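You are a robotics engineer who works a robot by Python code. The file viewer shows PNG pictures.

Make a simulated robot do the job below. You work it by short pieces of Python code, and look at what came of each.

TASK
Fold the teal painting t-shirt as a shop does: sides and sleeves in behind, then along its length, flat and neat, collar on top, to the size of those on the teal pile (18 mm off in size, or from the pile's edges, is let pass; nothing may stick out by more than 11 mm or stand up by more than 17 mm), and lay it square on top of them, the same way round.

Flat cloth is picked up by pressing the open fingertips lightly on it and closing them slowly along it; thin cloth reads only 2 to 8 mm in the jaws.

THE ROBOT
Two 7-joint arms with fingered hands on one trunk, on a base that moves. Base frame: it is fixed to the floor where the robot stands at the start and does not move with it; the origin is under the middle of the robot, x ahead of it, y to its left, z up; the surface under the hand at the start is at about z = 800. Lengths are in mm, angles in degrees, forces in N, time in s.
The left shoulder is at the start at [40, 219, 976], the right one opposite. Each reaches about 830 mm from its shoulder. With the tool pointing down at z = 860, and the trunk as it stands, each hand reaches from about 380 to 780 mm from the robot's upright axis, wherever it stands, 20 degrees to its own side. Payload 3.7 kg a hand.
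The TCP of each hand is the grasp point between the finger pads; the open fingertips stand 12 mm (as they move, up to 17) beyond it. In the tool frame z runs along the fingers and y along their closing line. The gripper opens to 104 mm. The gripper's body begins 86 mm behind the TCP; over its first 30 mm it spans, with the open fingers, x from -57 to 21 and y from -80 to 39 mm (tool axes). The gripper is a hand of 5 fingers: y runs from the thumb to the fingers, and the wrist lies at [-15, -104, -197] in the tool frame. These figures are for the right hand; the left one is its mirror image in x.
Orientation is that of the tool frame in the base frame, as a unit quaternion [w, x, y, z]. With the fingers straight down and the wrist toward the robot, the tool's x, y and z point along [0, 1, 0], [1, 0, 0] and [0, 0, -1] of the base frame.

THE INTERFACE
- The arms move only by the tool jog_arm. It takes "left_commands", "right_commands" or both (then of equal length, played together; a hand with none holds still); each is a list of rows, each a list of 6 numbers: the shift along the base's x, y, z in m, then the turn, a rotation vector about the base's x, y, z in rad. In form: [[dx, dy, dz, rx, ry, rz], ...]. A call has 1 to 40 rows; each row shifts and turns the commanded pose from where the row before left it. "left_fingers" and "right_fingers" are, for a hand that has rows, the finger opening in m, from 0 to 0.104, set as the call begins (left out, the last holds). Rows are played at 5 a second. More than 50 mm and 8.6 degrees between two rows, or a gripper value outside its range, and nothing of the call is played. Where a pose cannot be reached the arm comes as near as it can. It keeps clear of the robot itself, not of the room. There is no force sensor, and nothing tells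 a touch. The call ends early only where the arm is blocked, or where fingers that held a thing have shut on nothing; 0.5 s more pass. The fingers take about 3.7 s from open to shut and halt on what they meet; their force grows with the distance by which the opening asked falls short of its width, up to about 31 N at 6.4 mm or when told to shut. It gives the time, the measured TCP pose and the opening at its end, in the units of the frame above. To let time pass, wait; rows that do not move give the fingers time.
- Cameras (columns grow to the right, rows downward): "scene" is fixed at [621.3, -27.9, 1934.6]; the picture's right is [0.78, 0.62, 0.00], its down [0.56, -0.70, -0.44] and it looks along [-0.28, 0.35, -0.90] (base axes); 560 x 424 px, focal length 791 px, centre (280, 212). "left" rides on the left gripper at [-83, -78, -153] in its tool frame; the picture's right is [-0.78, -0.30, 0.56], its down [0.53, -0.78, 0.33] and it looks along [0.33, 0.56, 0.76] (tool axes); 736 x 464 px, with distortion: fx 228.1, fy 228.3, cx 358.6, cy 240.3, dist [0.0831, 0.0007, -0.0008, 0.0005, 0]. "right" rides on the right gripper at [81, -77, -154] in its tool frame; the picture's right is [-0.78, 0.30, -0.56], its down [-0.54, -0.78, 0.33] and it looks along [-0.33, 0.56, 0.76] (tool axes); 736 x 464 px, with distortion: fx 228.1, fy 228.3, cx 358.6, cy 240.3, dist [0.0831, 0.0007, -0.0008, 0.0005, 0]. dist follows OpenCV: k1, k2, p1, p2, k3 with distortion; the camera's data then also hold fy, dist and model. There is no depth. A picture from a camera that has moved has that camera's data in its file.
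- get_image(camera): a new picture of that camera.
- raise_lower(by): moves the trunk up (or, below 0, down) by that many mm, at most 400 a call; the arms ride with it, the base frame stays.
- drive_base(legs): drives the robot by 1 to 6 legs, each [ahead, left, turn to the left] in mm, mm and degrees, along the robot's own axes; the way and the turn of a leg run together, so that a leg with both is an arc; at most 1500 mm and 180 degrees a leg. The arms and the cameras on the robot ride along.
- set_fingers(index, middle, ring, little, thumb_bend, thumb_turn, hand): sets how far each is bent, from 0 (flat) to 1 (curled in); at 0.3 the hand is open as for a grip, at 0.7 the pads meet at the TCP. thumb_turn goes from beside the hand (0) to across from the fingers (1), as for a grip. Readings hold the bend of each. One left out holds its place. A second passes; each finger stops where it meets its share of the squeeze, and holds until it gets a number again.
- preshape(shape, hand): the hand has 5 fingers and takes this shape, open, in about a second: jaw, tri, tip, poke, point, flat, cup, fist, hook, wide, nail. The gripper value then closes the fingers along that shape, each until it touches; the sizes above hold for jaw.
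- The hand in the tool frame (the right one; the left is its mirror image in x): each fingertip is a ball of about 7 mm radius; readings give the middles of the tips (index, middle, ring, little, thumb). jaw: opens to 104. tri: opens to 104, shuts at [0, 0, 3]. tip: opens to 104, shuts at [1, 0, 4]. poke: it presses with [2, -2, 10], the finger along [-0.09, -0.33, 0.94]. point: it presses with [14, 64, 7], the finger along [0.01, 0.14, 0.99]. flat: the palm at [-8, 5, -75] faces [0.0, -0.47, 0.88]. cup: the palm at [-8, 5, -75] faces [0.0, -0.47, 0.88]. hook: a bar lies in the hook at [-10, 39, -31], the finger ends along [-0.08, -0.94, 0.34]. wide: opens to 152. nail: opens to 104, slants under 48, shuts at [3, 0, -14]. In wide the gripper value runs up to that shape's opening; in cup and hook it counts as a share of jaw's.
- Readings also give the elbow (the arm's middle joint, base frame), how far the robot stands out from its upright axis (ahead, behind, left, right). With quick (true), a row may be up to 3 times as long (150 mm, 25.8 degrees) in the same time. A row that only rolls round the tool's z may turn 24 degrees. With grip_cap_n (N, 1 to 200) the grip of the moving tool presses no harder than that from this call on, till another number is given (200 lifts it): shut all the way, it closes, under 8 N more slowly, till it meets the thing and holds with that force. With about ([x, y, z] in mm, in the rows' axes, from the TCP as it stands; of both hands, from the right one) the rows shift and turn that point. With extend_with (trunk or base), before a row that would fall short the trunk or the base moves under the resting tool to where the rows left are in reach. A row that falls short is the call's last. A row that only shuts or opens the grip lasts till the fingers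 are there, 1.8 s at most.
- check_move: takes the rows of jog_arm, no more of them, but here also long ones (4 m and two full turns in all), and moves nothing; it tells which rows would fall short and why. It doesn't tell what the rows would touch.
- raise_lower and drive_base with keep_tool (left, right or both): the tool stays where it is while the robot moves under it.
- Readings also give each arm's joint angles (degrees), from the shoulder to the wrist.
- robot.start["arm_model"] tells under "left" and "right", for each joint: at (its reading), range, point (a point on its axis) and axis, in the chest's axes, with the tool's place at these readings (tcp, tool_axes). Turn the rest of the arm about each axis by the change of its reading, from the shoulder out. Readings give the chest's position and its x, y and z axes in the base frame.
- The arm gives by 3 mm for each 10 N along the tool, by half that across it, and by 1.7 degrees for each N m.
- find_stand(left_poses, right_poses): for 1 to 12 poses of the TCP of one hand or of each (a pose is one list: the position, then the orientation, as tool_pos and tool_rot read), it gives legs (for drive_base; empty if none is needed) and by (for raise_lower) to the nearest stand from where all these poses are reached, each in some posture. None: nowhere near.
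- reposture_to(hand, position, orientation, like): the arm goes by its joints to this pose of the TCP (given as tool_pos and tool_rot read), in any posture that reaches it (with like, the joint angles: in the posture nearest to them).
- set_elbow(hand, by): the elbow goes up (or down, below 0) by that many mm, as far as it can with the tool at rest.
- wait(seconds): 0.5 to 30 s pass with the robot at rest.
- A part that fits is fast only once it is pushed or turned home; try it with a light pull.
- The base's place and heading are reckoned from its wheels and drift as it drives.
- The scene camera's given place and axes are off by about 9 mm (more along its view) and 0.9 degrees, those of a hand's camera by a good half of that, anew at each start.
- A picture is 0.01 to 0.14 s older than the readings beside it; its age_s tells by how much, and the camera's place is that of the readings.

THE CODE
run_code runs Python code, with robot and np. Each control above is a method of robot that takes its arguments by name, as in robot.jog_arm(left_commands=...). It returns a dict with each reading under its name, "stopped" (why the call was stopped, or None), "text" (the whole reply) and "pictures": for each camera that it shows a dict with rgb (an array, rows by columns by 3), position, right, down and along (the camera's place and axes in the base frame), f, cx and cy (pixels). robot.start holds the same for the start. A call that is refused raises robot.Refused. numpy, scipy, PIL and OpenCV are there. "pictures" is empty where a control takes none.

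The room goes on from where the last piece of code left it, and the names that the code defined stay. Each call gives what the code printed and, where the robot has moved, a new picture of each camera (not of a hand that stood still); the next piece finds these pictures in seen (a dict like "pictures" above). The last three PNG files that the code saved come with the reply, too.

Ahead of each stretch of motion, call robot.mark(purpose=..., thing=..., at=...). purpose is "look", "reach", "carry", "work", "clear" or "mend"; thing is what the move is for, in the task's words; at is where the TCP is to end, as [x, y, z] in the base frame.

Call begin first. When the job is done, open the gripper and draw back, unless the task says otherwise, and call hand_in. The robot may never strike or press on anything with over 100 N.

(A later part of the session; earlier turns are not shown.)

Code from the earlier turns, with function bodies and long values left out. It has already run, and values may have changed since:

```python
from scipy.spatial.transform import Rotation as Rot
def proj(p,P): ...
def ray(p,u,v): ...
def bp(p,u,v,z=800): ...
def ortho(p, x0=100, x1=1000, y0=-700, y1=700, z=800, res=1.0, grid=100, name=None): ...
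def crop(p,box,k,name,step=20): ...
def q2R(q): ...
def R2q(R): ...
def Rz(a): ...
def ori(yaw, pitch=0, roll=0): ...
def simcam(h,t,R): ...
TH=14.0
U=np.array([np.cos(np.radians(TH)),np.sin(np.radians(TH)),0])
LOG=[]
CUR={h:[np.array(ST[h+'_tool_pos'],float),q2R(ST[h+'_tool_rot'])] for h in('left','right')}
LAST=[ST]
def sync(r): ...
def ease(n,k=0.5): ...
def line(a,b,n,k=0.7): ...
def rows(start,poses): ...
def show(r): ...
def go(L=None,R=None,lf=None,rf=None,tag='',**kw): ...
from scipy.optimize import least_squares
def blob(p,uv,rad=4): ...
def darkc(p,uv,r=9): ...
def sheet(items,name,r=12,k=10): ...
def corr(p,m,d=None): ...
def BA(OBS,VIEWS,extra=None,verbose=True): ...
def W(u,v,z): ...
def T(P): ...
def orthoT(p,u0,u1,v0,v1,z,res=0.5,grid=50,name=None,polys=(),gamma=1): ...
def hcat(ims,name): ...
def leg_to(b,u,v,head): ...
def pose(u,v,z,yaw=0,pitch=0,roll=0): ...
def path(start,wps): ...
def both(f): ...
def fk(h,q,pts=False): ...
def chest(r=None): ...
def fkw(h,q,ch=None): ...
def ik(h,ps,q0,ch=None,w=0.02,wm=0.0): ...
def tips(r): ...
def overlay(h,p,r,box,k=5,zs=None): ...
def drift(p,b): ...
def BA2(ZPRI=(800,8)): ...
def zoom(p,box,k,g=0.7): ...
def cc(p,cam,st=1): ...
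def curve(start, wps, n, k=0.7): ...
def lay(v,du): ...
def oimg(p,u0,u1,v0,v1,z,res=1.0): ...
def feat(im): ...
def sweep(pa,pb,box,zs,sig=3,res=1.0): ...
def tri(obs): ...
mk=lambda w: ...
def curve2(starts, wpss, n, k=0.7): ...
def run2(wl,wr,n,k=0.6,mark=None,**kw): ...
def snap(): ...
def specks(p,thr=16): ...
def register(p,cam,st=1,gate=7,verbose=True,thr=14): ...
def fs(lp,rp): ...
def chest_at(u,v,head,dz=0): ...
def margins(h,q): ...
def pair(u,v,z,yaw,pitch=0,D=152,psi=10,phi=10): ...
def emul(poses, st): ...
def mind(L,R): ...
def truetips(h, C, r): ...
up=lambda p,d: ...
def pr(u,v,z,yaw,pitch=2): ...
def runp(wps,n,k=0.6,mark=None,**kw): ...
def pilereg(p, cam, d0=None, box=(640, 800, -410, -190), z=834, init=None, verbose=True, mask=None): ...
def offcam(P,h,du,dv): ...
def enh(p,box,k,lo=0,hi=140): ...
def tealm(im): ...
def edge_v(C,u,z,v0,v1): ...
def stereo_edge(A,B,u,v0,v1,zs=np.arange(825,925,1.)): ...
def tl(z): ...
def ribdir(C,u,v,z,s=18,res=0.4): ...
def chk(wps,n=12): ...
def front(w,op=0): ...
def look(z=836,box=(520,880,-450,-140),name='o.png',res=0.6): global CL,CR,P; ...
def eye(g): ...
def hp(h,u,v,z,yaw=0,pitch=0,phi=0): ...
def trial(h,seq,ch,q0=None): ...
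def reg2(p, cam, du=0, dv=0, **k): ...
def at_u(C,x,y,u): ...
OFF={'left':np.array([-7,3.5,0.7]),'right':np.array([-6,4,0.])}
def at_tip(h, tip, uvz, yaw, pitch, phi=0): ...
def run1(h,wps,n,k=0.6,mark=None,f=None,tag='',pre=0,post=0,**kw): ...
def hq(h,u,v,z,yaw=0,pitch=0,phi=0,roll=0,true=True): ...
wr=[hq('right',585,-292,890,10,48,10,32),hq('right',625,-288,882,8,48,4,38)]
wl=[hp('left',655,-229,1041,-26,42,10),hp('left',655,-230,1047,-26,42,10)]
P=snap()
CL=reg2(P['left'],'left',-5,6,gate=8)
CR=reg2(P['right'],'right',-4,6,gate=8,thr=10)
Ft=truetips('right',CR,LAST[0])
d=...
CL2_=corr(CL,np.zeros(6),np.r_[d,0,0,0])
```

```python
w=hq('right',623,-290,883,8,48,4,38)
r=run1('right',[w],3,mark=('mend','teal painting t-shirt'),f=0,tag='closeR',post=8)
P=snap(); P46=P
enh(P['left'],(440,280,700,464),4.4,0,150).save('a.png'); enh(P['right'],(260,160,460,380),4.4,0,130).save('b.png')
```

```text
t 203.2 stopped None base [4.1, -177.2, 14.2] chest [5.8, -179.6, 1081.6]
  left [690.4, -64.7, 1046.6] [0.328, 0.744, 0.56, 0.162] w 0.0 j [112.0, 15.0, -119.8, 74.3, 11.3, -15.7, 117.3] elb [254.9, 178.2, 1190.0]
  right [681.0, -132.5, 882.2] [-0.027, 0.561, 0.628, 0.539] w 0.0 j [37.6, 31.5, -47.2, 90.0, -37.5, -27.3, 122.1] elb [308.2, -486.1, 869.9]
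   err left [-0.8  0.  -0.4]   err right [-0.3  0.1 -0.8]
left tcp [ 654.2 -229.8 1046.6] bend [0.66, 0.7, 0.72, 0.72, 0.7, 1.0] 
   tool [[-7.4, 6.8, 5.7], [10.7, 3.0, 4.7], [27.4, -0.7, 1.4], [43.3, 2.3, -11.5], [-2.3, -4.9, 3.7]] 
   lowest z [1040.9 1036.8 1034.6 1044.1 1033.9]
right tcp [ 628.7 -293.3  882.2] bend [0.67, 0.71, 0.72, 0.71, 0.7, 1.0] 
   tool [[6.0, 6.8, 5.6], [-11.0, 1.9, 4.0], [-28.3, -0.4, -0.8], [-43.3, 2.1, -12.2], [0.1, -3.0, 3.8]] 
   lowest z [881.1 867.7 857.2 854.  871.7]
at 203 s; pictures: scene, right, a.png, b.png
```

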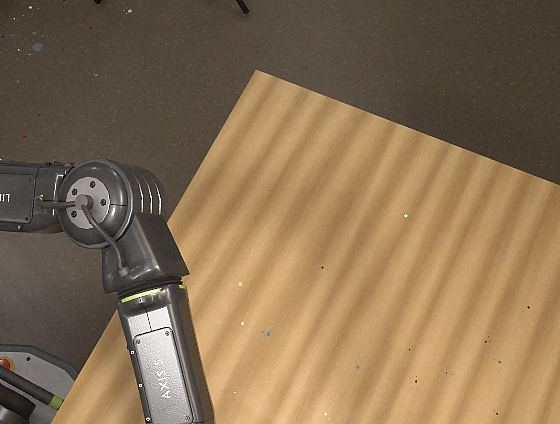

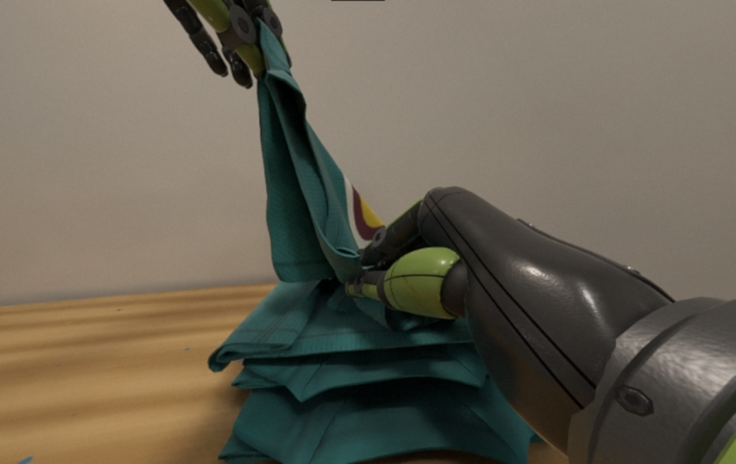

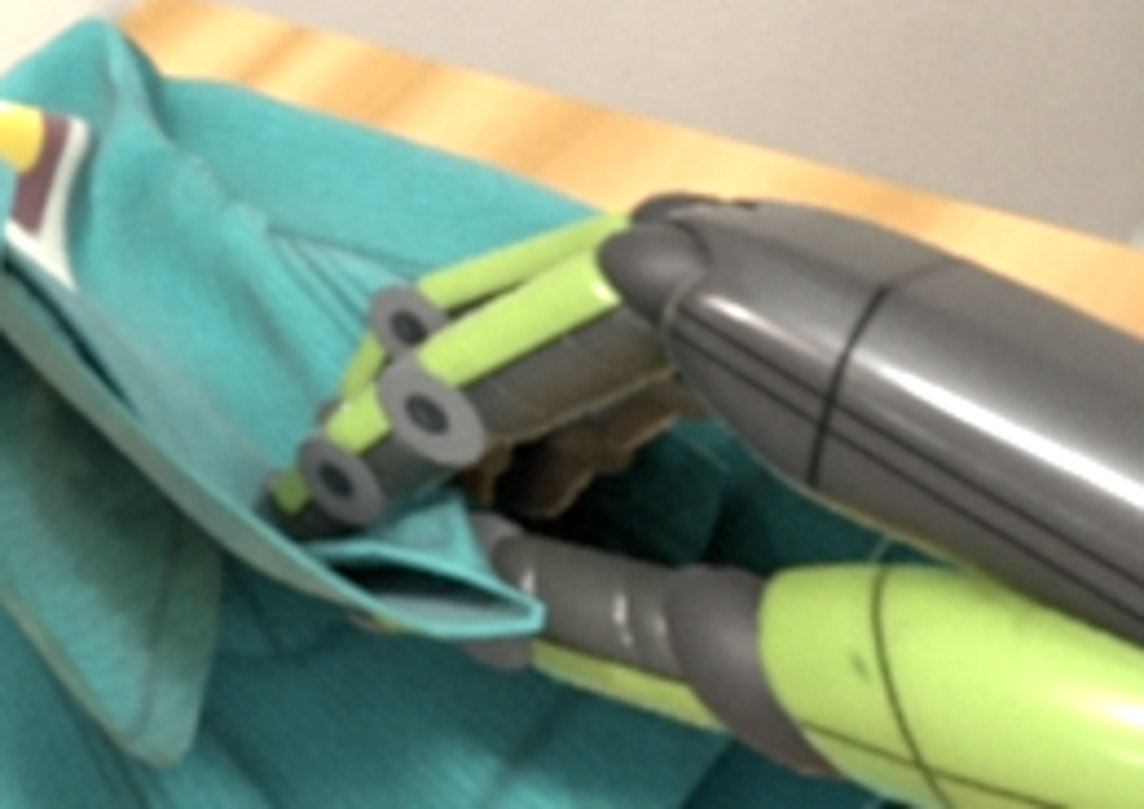

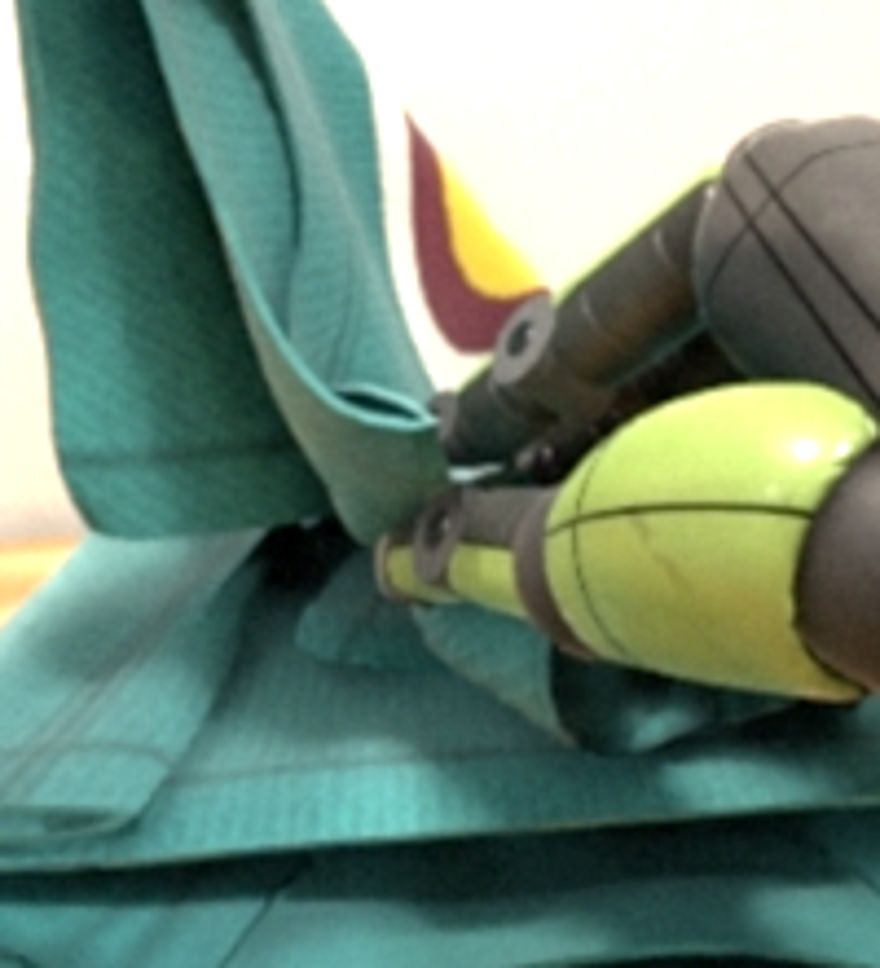

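```python
def p2(u,v,z,yaw=0,pitch=30,D=166,psi=12,phi=12): return pair(u,v,z,yaw,pitch,D=D,psi=psi,phi=phi)
a=p2(665,-285,1060,0,34); b=p2(670,-288,1150,0,28)
wl=[hp('left',658,-215,1052,-20,38,11),a[0],b[0]]; wr=[hq('right',645,-345,965,10,42,8,18),a[1],b[1]]
r=run2(wl,wr,22,mark=('mend','teal painting t-shirt'),tag='open1')
P=snap(); P47=P
```

```text
t 208.0 stopped None base [4.1, -177.2, 14.2] chest [6.1, -179.9, 1081.7]
  left [699.3, -36.5, 1149.9] [0.201, 0.693, 0.68, 0.133] w 0.0 j [121.4, 5.9, -112.4, 53.9, 88.7, -38.2, 47.1] elb [251.0, 123.8, 1240.9]
  right [740.1, -198.3, 1149.5] [0.08, 0.492, 0.836, 0.228] w 0.0 j [122.8, 35.1, -112.5, 64.7, 102.4, -35.2, 19.3] elb [361.1, -487.1, 1222.0]
   err left [-0.4  0.3 -0.1]   err right [ 0.2 -0.4 -0.5]
left tcp [ 669.7 -204.6 1149.9] bend [0.65, 0.7, 0.72, 0.72, 0.7, 1.0] 
   tool [[-6.8, 8.2, 6.5], [10.7, 3.0, 4.7], [27.4, -0.7, 1.4], [43.3, 2.3, -11.5], [-2.3, -4.9, 3.7]] 
   lowest z [1141.5 1139.2 1138.9 1150.3 1137.6]
right tcp [ 670.1 -371.5 1149.5] bend [0.66, 0.71, 0.72, 0.71, 0.7, 1.0] 
   tool [[6.6, 8.0, 5.4], [-11.0, 1.9, 4.0], [-28.3, -0.4, -0.8], [-43.3, 2.1, -12.2], [1.0, -0.5, 2.3]] 
   lowest z [1142.  1138.8 1140.5 1150.3 1140.3]
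at 209 s; pictures: scene, right, left
```

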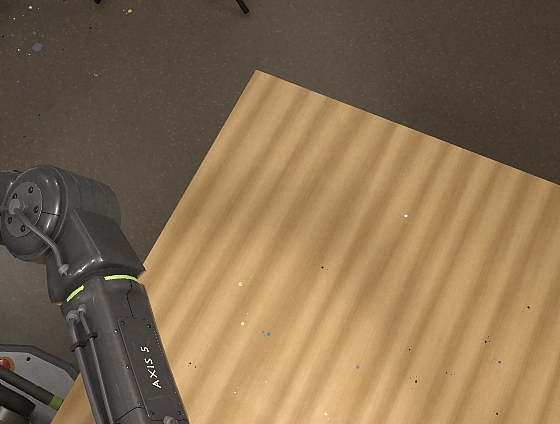

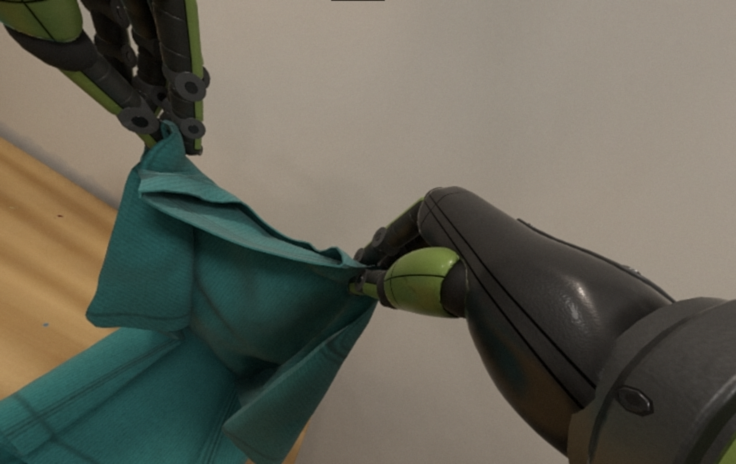

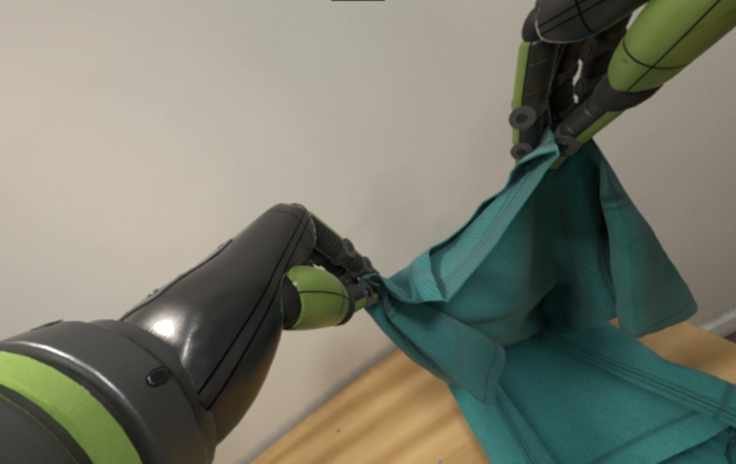

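```python
robot.mark(purpose='mend',thing='teal painting t-shirt',at=(CUR['right'][0]+[0,0,148]).round().tolist())
r=robot.raise_lower(by=146); LOG.append(('raise',r)); LAST[0]=r; sync(r); show(r)
a=p2(590,-280,1315,0,6)
r=run2([a[0]],[a[1]],12,mark=('mend','teal painting t-shirt'),tag='open2')
P=snap(); P48=P
```

```text
t 211.7 stopped None base [4.1, -177.1, 14.2] chest [7.8, -179.5, 1227.1]
  left [700.2, -37.7, 1294.4] [0.201, 0.692, 0.68, 0.132] w 0.0 j [122.0, 5.7, -113.5, 54.3, 89.3, -37.6, 47.7] elb [249.9, 122.9, 1389.1]
  right [741.2, -198.6, 1294.2] [0.08, 0.493, 0.836, 0.228] w 0.0 j [123.5, 35.1, -113.7, 65.2, 103.0, -34.6, 19.5] elb [359.0, -487.8, 1369.9]
t 216.2 stopped None base [4.1, -177.2, 14.2] chest [7.3, -179.5, 1226.9]
  left [618.5, -47.8, 1316.6] [0.103, 0.695, 0.711, -0.025] w 0.0 j [125.0, 6.6, -102.6, 50.2, 106.7, -64.3, 36.4] elb [238.0, 124.1, 1405.9]
  right [658.1, -208.9, 1318.2] [-0.051, 0.524, 0.845, 0.093] w 0.0 j [129.2, 32.5, -109.1, 60.8, 114.4, -64.4, 18.8] elb [346.1, -478.0, 1398.2]
   err left [-1.6  0.6  1.6]   err right [-2.2  0.6  3.2]
left tcp [ 588.6 -196.  1316.6] bend [0.65, 0.7, 0.72, 0.72, 0.7, 1.0] 
   tool [[-6.8, 8.2, 6.5], [11.8, 4.4, 5.7], [27.4, -0.7, 1.4], [43.3, 2.3, -11.5], [-0.7, -5.2, 3.8]] 
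   lowest z [1305.4 1302.4 1303.2 1313.2 1305.5]
right tcp [ 588.  -361.9 1318.2] bend [0.65, 0.71, 0.72, 0.71, 0.7, 1.0] 
   tool [[6.9, 9.5, 5.7], [-12.0, 1.6, 6.0], [-28.3, -0.4, -0.8], [-43.3, 2.1, -12.2], [0.5, -0.2, 2.5]] 
   lowest z [1307.9 1303.3 1306.7 1315.4 1308.8]
at 218 s; pictures: scene, right, left
```

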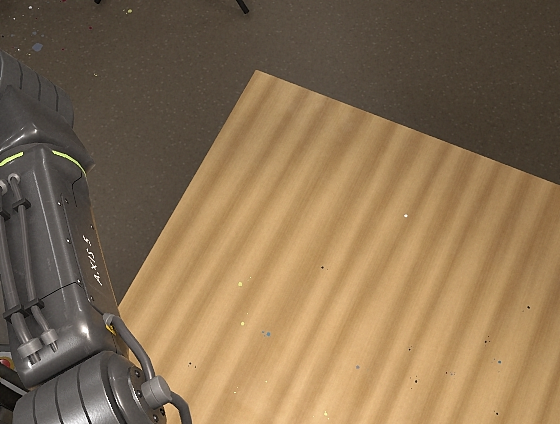

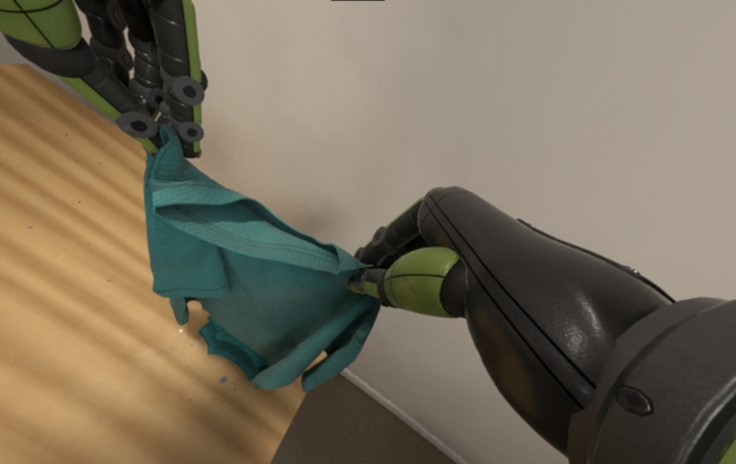

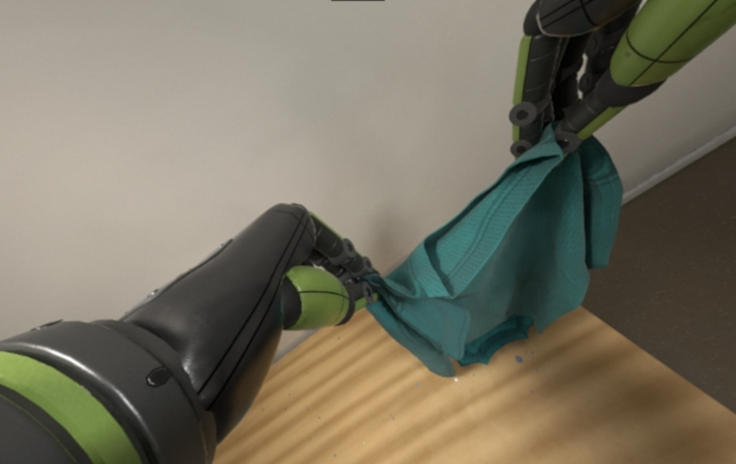

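```python
enh(P['left'],(350,110,650,400),3.6,0,150).save('a.png'); enh(P['right'],(120,110,420,410),3.6,0,140).save('b.png')
CL=reg2(P['left'],'left',-5,6,gate=8); CR=reg2(P['right'],'right',-4,6,gate=8,thr=10)
```

```text
left 6 d(uvz) [ 2.6  0.4 -0.3] rot [-0.04 -0.03  0.13] rms 0.44
right 11 d(uvz) [ 4.  -1.  -1.1] rot [-0.28 -0.11 -0.19] rms 0.27
at 218 s; pictures: a.png, b.png
```

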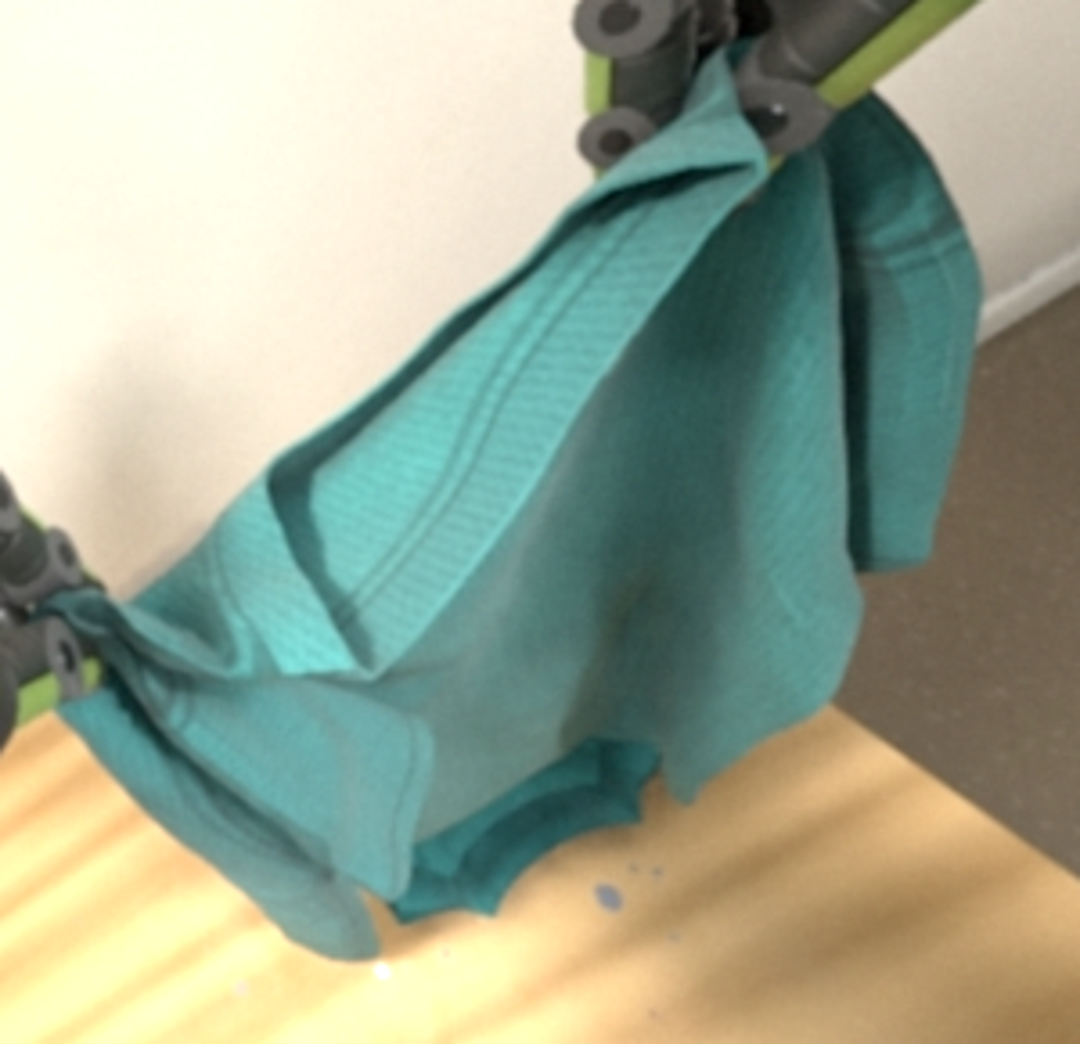

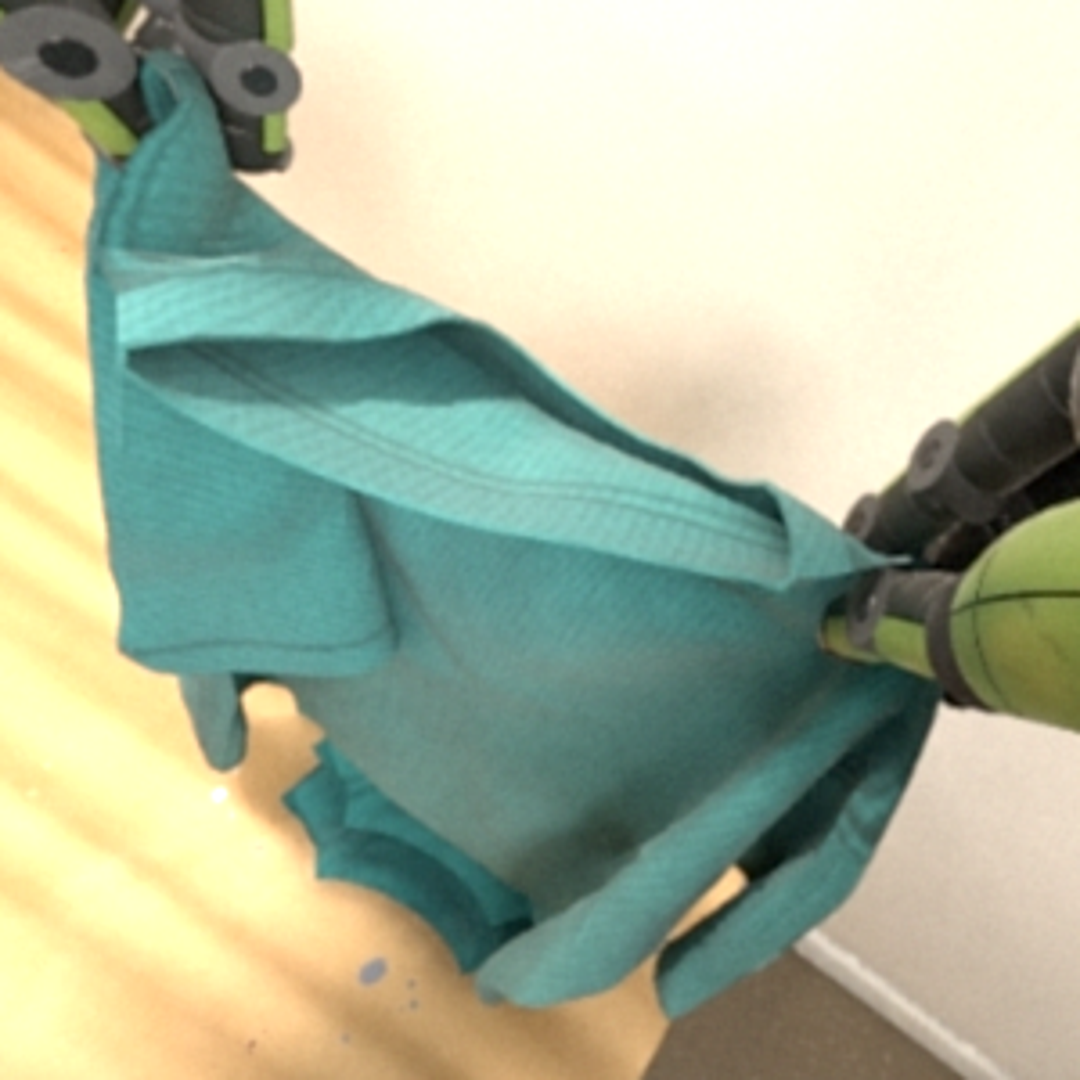

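```python
Lp=lambda x,y:(350+x/3.6,110+y/3.6); Rp=lambda x,y:(120+x/3.6,110+y/3.6)
print(T(CL['position']),T(CR['position']))
for nm,a,b in(('L flap tip',Lp(372,955),Rp(228,768)),('R flap tip',Lp(690,802),Rp(488,1002)),('R sleeve tip',Lp(930,565),Rp(675,1015)),('L sleeve tip',Lp(400,900),Rp(122,655))): print(nm,tri([(CL,a),(CR,b)]))
hcat([orthoT(CL,380,720,-480,-100,870,0.7,gamma=0.6),orthoT(CR,380,720,-480,-100,870,0.7,gamma=0.6)],'a.png')
```

```text
[ 483.92624221 -221.48396296 1478.91458992] [ 485.36654132 -329.82778832 1464.95044865]
L flap tip (array([ 558.3, -176.9,  847.8]), [array([-0.6, -0.9]), array([-0.9,  0.8])])
R flap tip (array([ 536.7, -377.2,  844.2]), [array([-0.2, -0.2]), array([-0.1,  0.2])])
R sleeve tip (array([ 533.8, -408.7, 1135.9]), [array([-2.7, -2. ]), array([-1.5,  2.5])])
L sleeve tip (array([ 527.4, -216.3, 1174.7]), [array([-1.1, -1.6]), array([-1.9,  1.4])])
at 218 s; pictures: a.png
```

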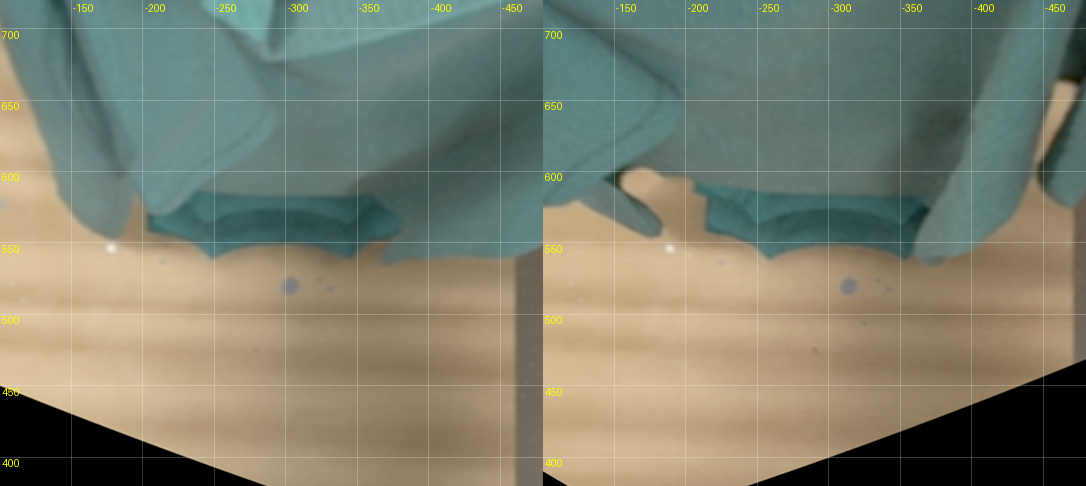

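```python
b=LAST[0]['robot x, y, heading']
leg=leg_to(b,-190,270,TH); print(leg)
robot.mark(purpose='mend',thing='teal painting t-shirt',at=(CUR['right'][0]+W(-150,440,0)).round().tolist())
r=robot.drive_base(legs=[leg]); LOG.append(('drive6',r)); LAST[0]=r; sync(r); show(r)
print(T(CUR['left'][0]),T(CUR['right'][0]),r['stands out'],r['text'][:200])
P=snap(); P49=P
def chk2(ws,n=20):
    L,R=curve2([CUR['left'],CUR['right']],[[p[0] for p in ws],[p[1] for p in ws]],n,0.6)
    c=robot.check_move(left_commands=rows(CUR['left'],L),right_commands=rows(CUR['right'],R)); print(c['text'][:500].split('left fingertips')[0])
chk2([p2(300,240,1310,0,6),p2(200,260,1290,0,6),p2(200,260,1235,0,6),p2(300,260,1160,0,6)])
```

```text
[-150.33644345407063, 443.1915688193075, -0.1999999999999993]
t 221.5 stopped None base [-253.5, 213.9, 14.4] chest [-249.1, 213.8, 1226.8]
  left [362.2, 346.4, 1316.6] [0.103, 0.695, 0.711, -0.026] w 0.0 j [125.0, 6.5, -102.5, 50.0, 106.8, -64.4, 36.3] elb [-17.9, 517.1, 1406.0]
  right [401.9, 184.8, 1317.7] [-0.051, 0.523, 0.846, 0.093] w 0.0 j [129.1, 32.4, -109.1, 60.8, 114.4, -64.4, 18.7] elb [91.1, -84.1, 1397.8]
[ 435.24285669  248.486329   1316.6       ] [ 434.6690187    82.08224037 1317.7       ] [680.0, 290.0, 310.0, 450.0] t: 221.5
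left_tool_pos: [362.2, 346.4, 1316.6]
left_tool_rot: [0.103, 0.695, 0.711, -0.026]
left_width: 0.0
left_shape: jaw
left_bend: [0.65, 0.7, 0.72, 0.72, 0.7, 1.0]
left_fingertips: [[-6.8, 8.2, 6
every row is in reach
at 225 s; pictures: scene, right, left
```

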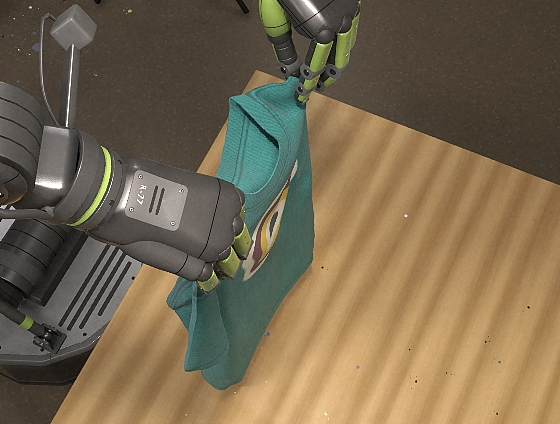

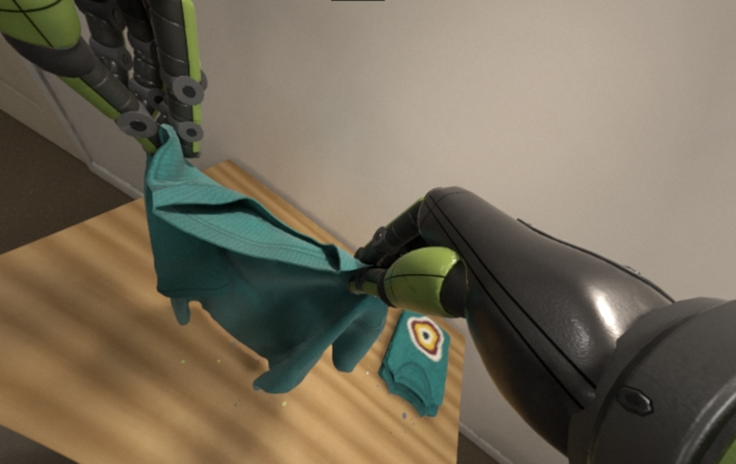

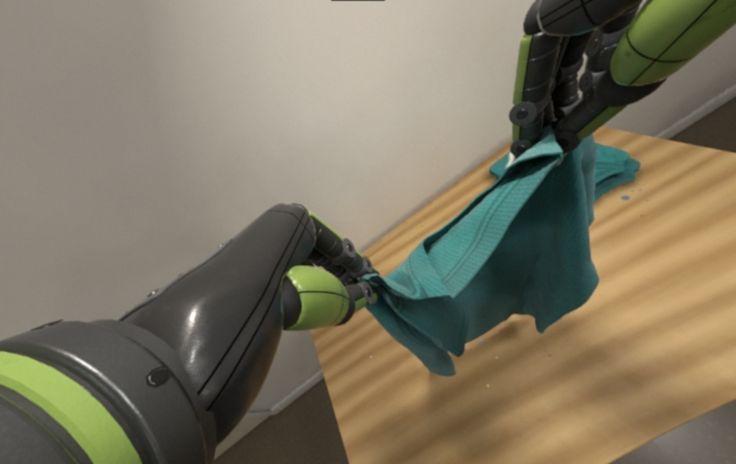

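```python
ws=[p2(300,225,1310,0,6),p2(195,258,1285,0,6),p2(186,260,1235,0,6)]
r=run2([w[0] for w in ws],[w[1] for w in ws],24,mark=('mend','teal painting t-shirt'),tag='toedge')
P=snap(); P50=P
enh(P['left'],(350,110,650,420),3.2,0,150).save('a.png'); enh(P['right'],(120,110,420,420),3.2,0,140).save('b.png')
```

```text
t 230.9 stopped None base [-253.5, 213.9, 14.4] chest [-251.1, 213.5, 1227.1]
  left [98.0, 377.0, 1235.2] [0.101, 0.693, 0.713, -0.028] w 0.0 j [143.5, 44.9, -105.8, 127.9, 95.1, -62.7, 78.0] elb [-179.0, 675.9, 1415.9]
  right [139.0, 215.7, 1234.1] [-0.052, 0.523, 0.846, 0.094] w 0.0 j [150.9, 47.7, -114.7, 129.2, 97.8, -57.9, 74.2] elb [7.9, -176.1, 1422.0]
   err left [ 0.5 -0.8  0.2]   err right [ 1.3 -1.  -0.9]
left tcp [ 186.3  342.1 1235.2] bend [0.65, 0.7, 0.72, 0.72, 0.7, 1.0] 
   tool [[-6.8, 8.2, 6.5], [11.8, 4.4, 5.7], [27.4, -0.7, 1.4], [43.3, 2.3, -11.5], [-0.7, -5.2, 3.8]] 
   lowest z [1223.9 1220.9 1221.7 1231.8 1224.1]
right tcp [ 187.1  175.7 1234.1] bend [0.65, 0.71, 0.72, 0.71, 0.7, 1.0] 
   tool [[6.9, 9.5, 5.7], [-12.0, 1.6, 6.0], [-28.3, -0.4, -0.8], [-43.3, 2.1, -12.2], [0.5, -0.2, 2.5]] 
   lowest z [1223.8 1219.2 1222.6 1231.2 1224.7]
at 232 s; pictures: scene, right, left, a.png, b.png
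```

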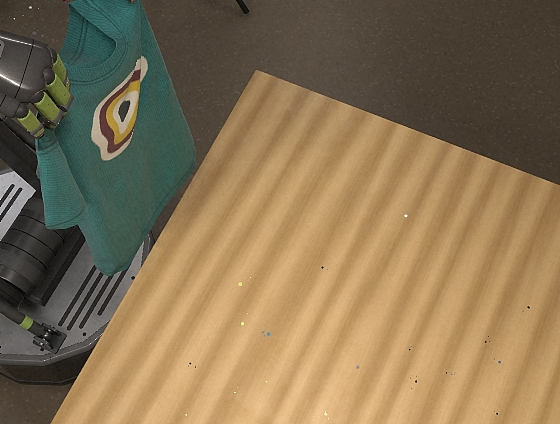

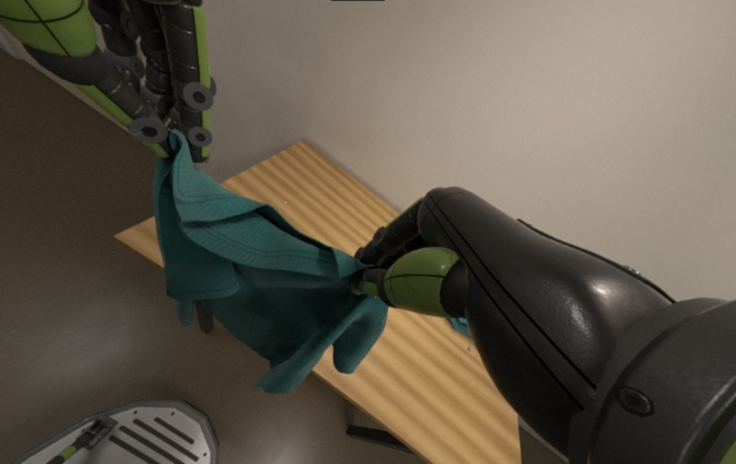

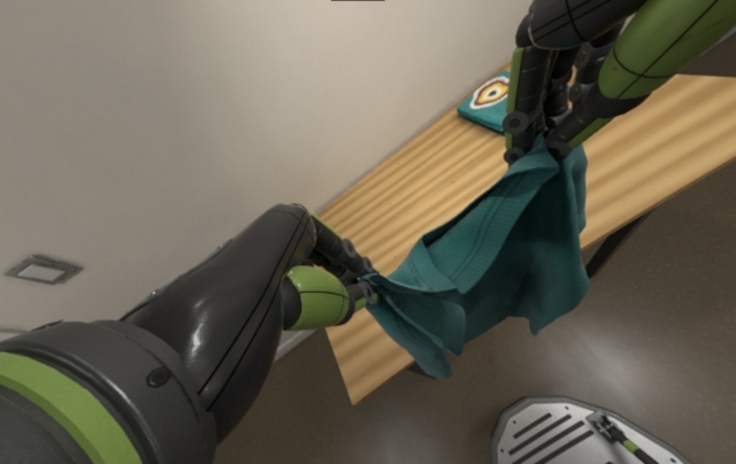

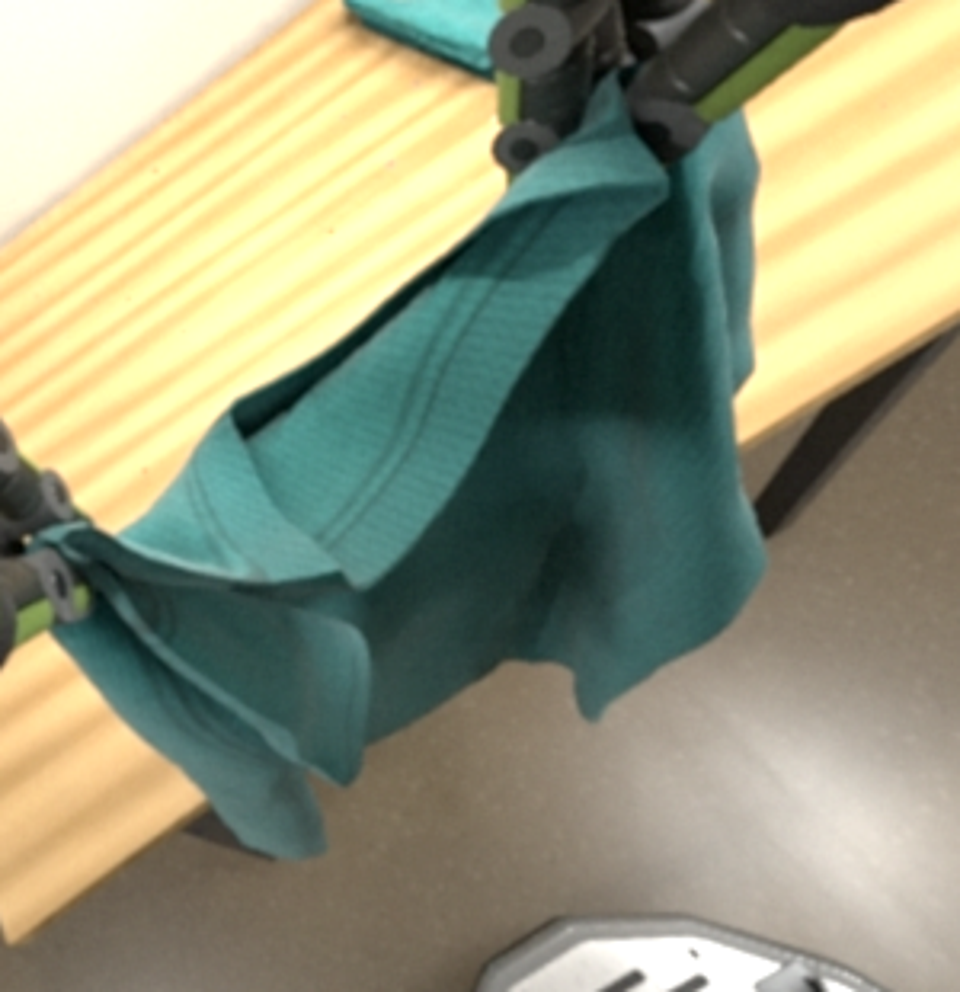

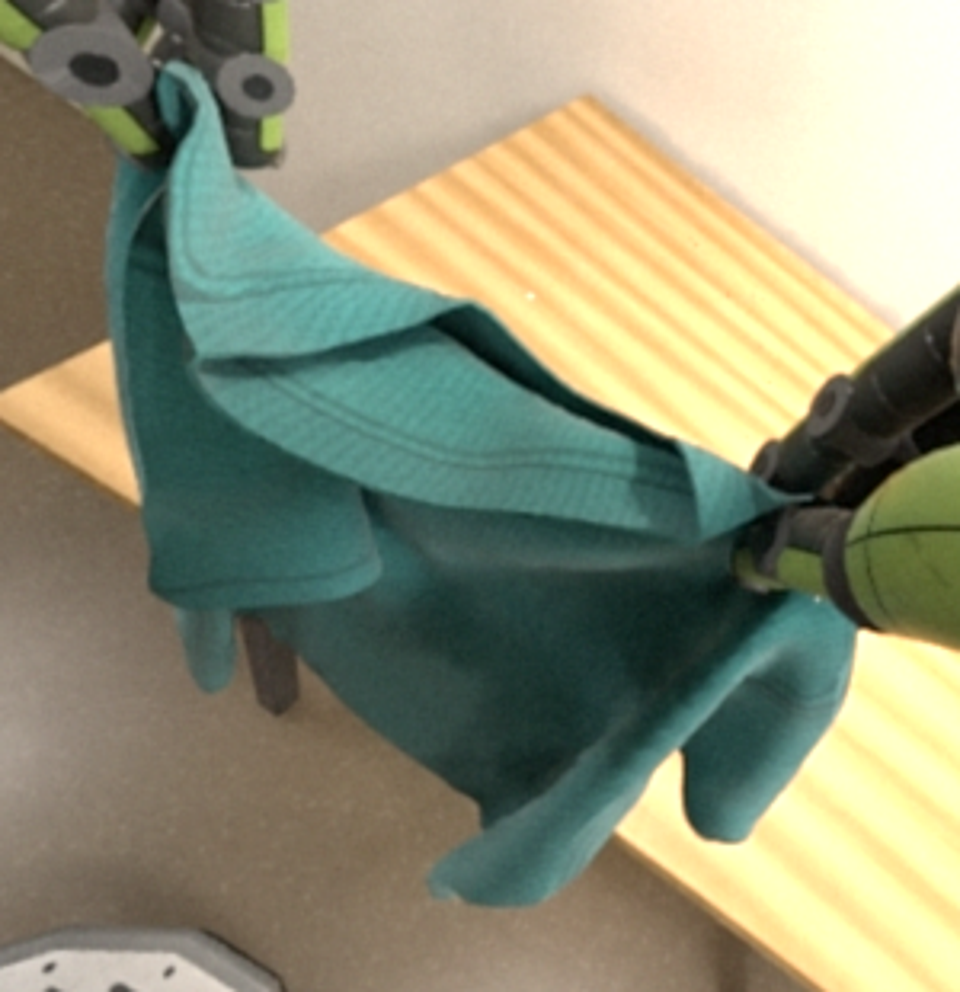

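```python
ws=[p2(235,260,1190,0,6),p2(310,260,1115,0,6),p2(385,260,1040,0,6)]
r=run2([w[0] for w in ws],[w[1] for w in ws],20,mark=('mend','teal painting t-shirt'),tag='lay4a')
P=snap(); P51=P
enh(P['left'],(320,110,700,464),2.8,0,170).save('a.png'); enh(P['right'],(60,110,440,464),2.8,0,160).save('b.png')
```

```text
t 236.0 stopped None base [-253.5, 213.9, 14.4] chest [-249.1, 214.2, 1226.8]
  left [290.9, 424.4, 1039.9] [0.103, 0.692, 0.713, -0.029] w 0.0 j [110.6, 32.1, -119.8, 97.8, 66.6, -38.1, 74.0] elb [-50.9, 650.2, 1316.1]
  right [331.3, 264.2, 1039.3] [-0.054, 0.523, 0.845, 0.094] w 0.0 j [112.6, 34.9, -122.8, 98.9, 67.6, -35.6, 72.4] elb [126.1, -89.0, 1321.1]
   err left [ 0.3 -1.6 -0.1]   err right [ 0.6 -0.7 -0.7]
left tcp [ 384.9  341.4 1039.9] bend [0.65, 0.7, 0.72, 0.72, 0.7, 1.0] 
   tool [[-6.8, 8.2, 6.5], [11.8, 4.4, 5.7], [27.4, -0.7, 1.4], [43.3, 2.3, -11.5], [-0.7, -5.2, 3.8]] 
   lowest z [1028.7 1025.6 1026.3 1036.3 1028.8]
right tcp [ 385.4  176.2 1039.3] bend [0.65, 0.71, 0.72, 0.71, 0.7, 1.0] 
   tool [[6.9, 9.5, 5.7], [-12.0, 1.6, 6.0], [-28.3, -0.4, -0.8], [-43.3, 2.1, -12.2], [0.5, -0.2, 2.5]] 
   lowest z [1029.  1024.3 1027.7 1036.2 1029.9]
at 236 s; pictures: scene, right, left, a.png, b.png
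```

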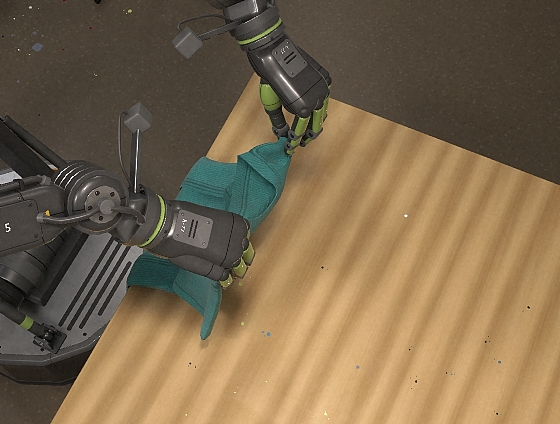

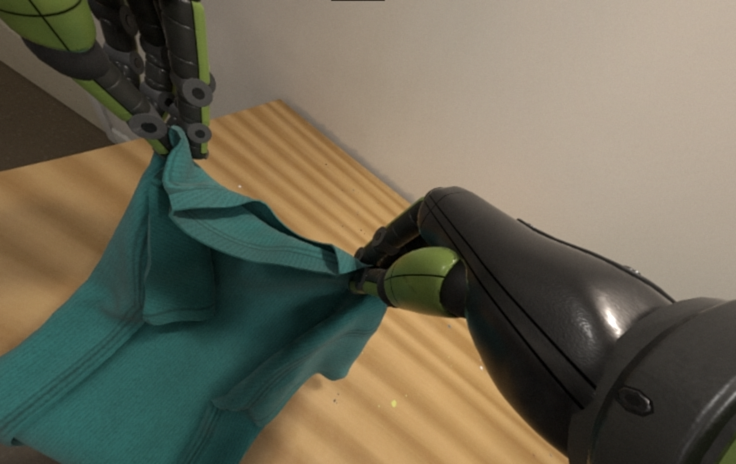

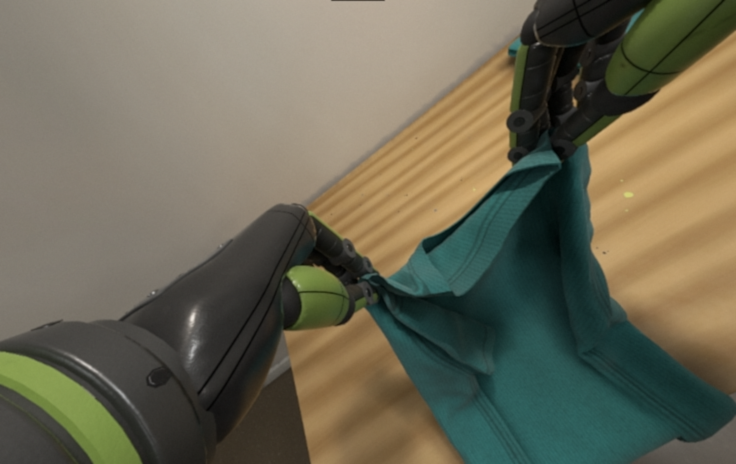

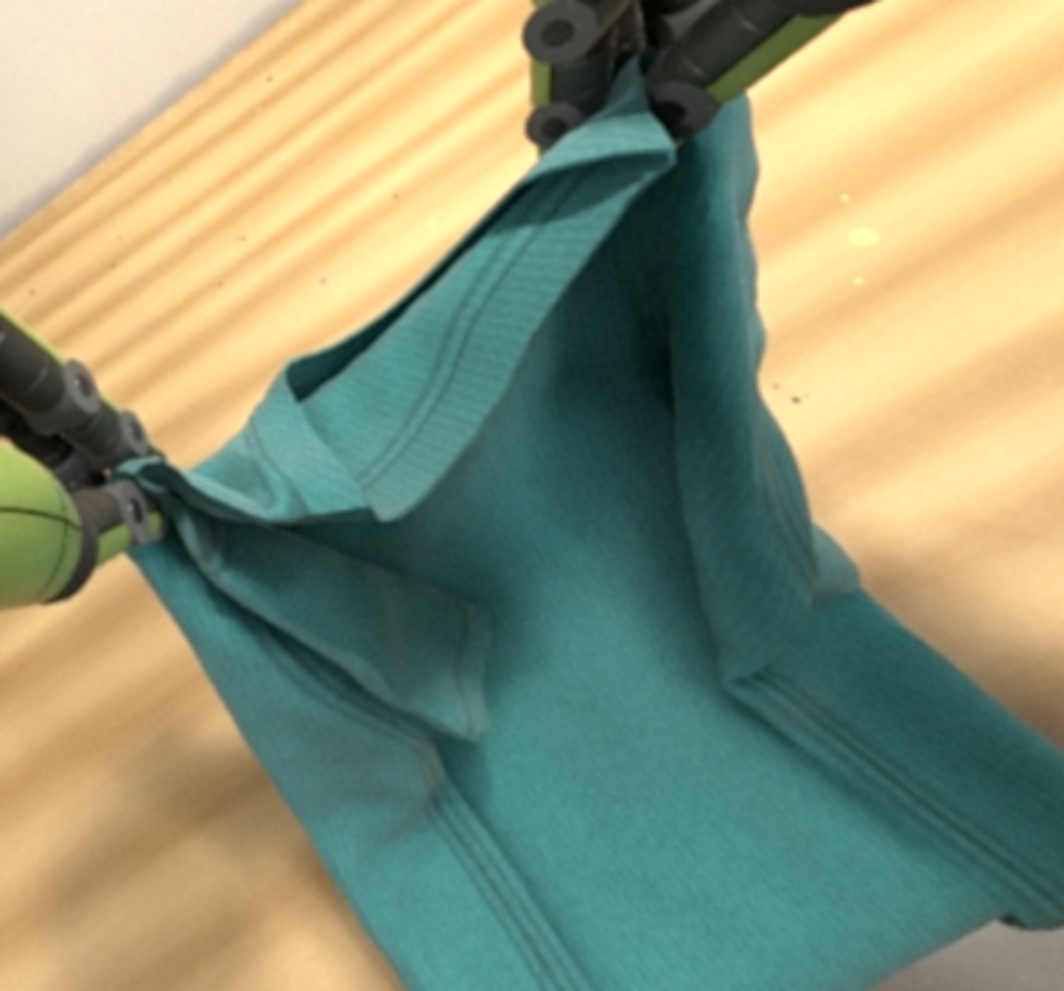

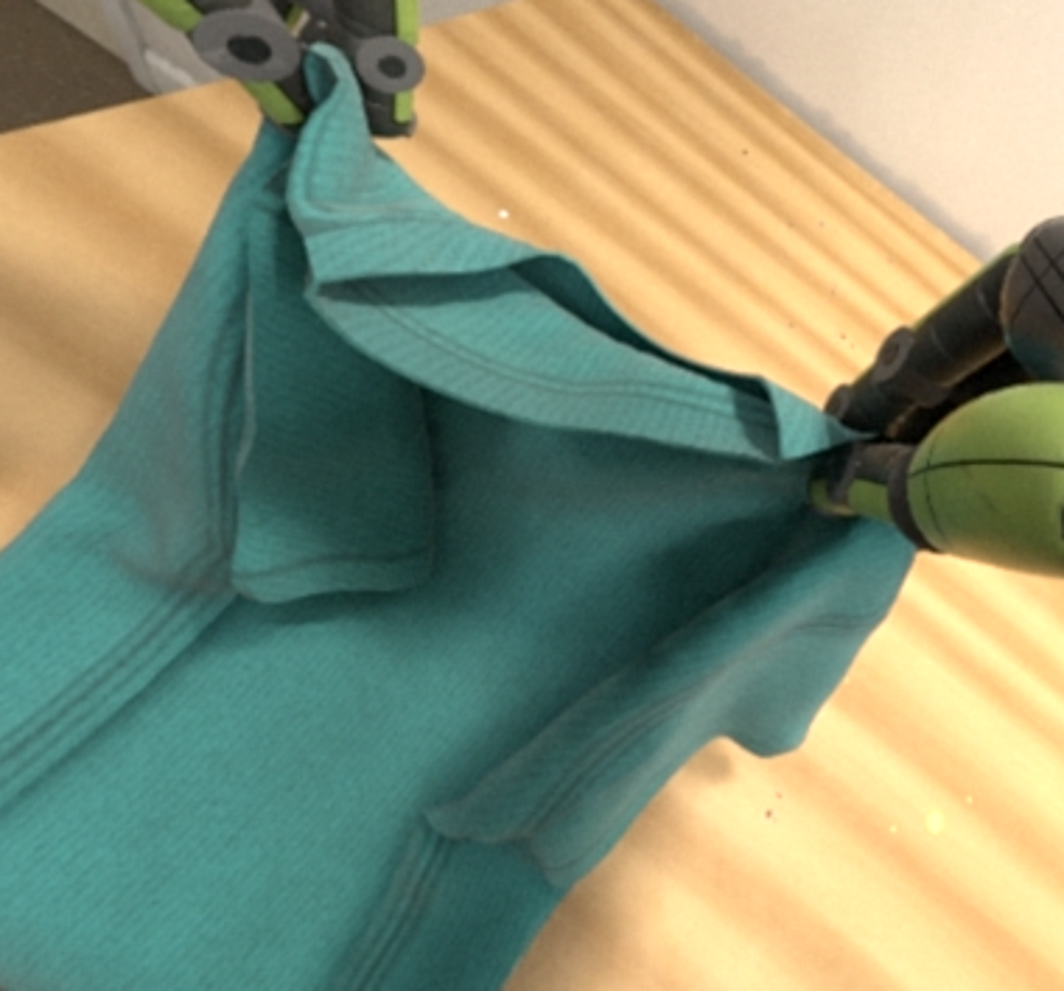

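```python
robot.mark(purpose='mend',thing='teal painting t-shirt',at=W(610,177,835).round().tolist())
keep={h:[CUR[h][0].copy(),CUR[h][1].copy()] for h in CUR}
r=robot.raise_lower(by=-190,keep_tool='both'); LOG.append(('lower',r)); LAST[0]=r; sync(r); show(r)
ws=[p2(450,260,975,0,8),p2(480,260,935,0,10)]
r=run2([w[0] for w in ws],[w[1] for w in ws],10,tag='lay4b')
r=robot.drive_base(legs=[[130,0,0]],keep_tool='both'); LOG.append(('drive7',r)); LAST[0]=r; sync(r); show(r)
P=snap(); P52=P
S=cc(P['scene'],'scene'); orthoT(S,130,720,-20,480,806,0.7,gamma=0.7).save('a.png')
```

```text
t 239.7 stopped None base [-253.5, 213.9, 14.4] chest [-251.1, 213.9, 1039.5]
  left [290.9, 424.6, 1041.6] [0.103, 0.693, 0.712, -0.03] w 0.0 j [126.8, 30.6, -110.6, 87.1, 98.1, -53.1, 49.6] elb [-81.1, 632.9, 1203.9]
  right [331.1, 264.1, 1040.3] [-0.052, 0.521, 0.847, 0.091] w 0.0 j [128.5, 33.4, -113.3, 88.3, 99.8, -51.9, 47.0] elb [92.0, -89.0, 1204.9]
t 243.1 stopped None base [-253.5, 213.9, 14.4] chest [-250.2, 214.0, 1037.7]
  left [382.6, 449.7, 933.0] [0.118, 0.697, 0.708, 0.002] w 0.0 j [111.0, 23.7, -114.0, 71.4, 90.3, -38.8, 44.1] elb [-23.0, 612.0, 1137.0]
  right [422.2, 287.7, 933.4] [-0.028, 0.52, 0.846, 0.117] w 0.0 j [112.6, 26.2, -116.5, 73.0, 92.3, -37.2, 43.1] elb [135.1, -42.0, 1141.9]
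   err left [-0.2  0.8 -2. ]   err right [-0.7 -0.2 -1.6]
left tcp [480.  343.8 933. ] bend [0.65, 0.7, 0.72, 0.72, 0.7, 1.0] 
   tool [[-6.8, 8.2, 6.5], [11.8, 4.4, 5.7], [27.4, -0.7, 1.4], [43.3, 2.3, -11.5], [-1.3, -4.6, 4.6]] 
   lowest z [922.2 919.3 920.  930.5 921. ]
right tcp [479.3 177.  933.4] bend [0.65, 0.71, 0.72, 0.71, 0.7, 1.0] 
   tool [[6.9, 9.5, 5.7], [-11.6, 1.6, 5.2], [-28.3, -0.4, -0.8], [-43.3, 2.1, -12.2], [0.5, -0.2, 2.5]] 
   lowest z [923.6 919.7 922.3 931.3 924. ]
t 247.1 stopped None base [-125.9, 242.4, 14.2] chest [-125.1, 245.5, 1036.3]
  left [382.9, 448.6, 933.3] [0.118, 0.696, 0.708, 0.003] w 0.0 j [122.7, 35.7, -118.9, 107.5, 70.3, -43.5, 75.4] elb [39.0, 689.9, 1173.9]
  right [423.5, 287.5, 933.6] [-0.029, 0.522, 0.844, 0.119] w 0.0 j [125.1, 38.7, -122.1, 108.8, 71.1, -41.3, 74.5] elb [222.0, -83.1, 1177.1]
at 247 s; pictures: scene, right, left, a.png
```

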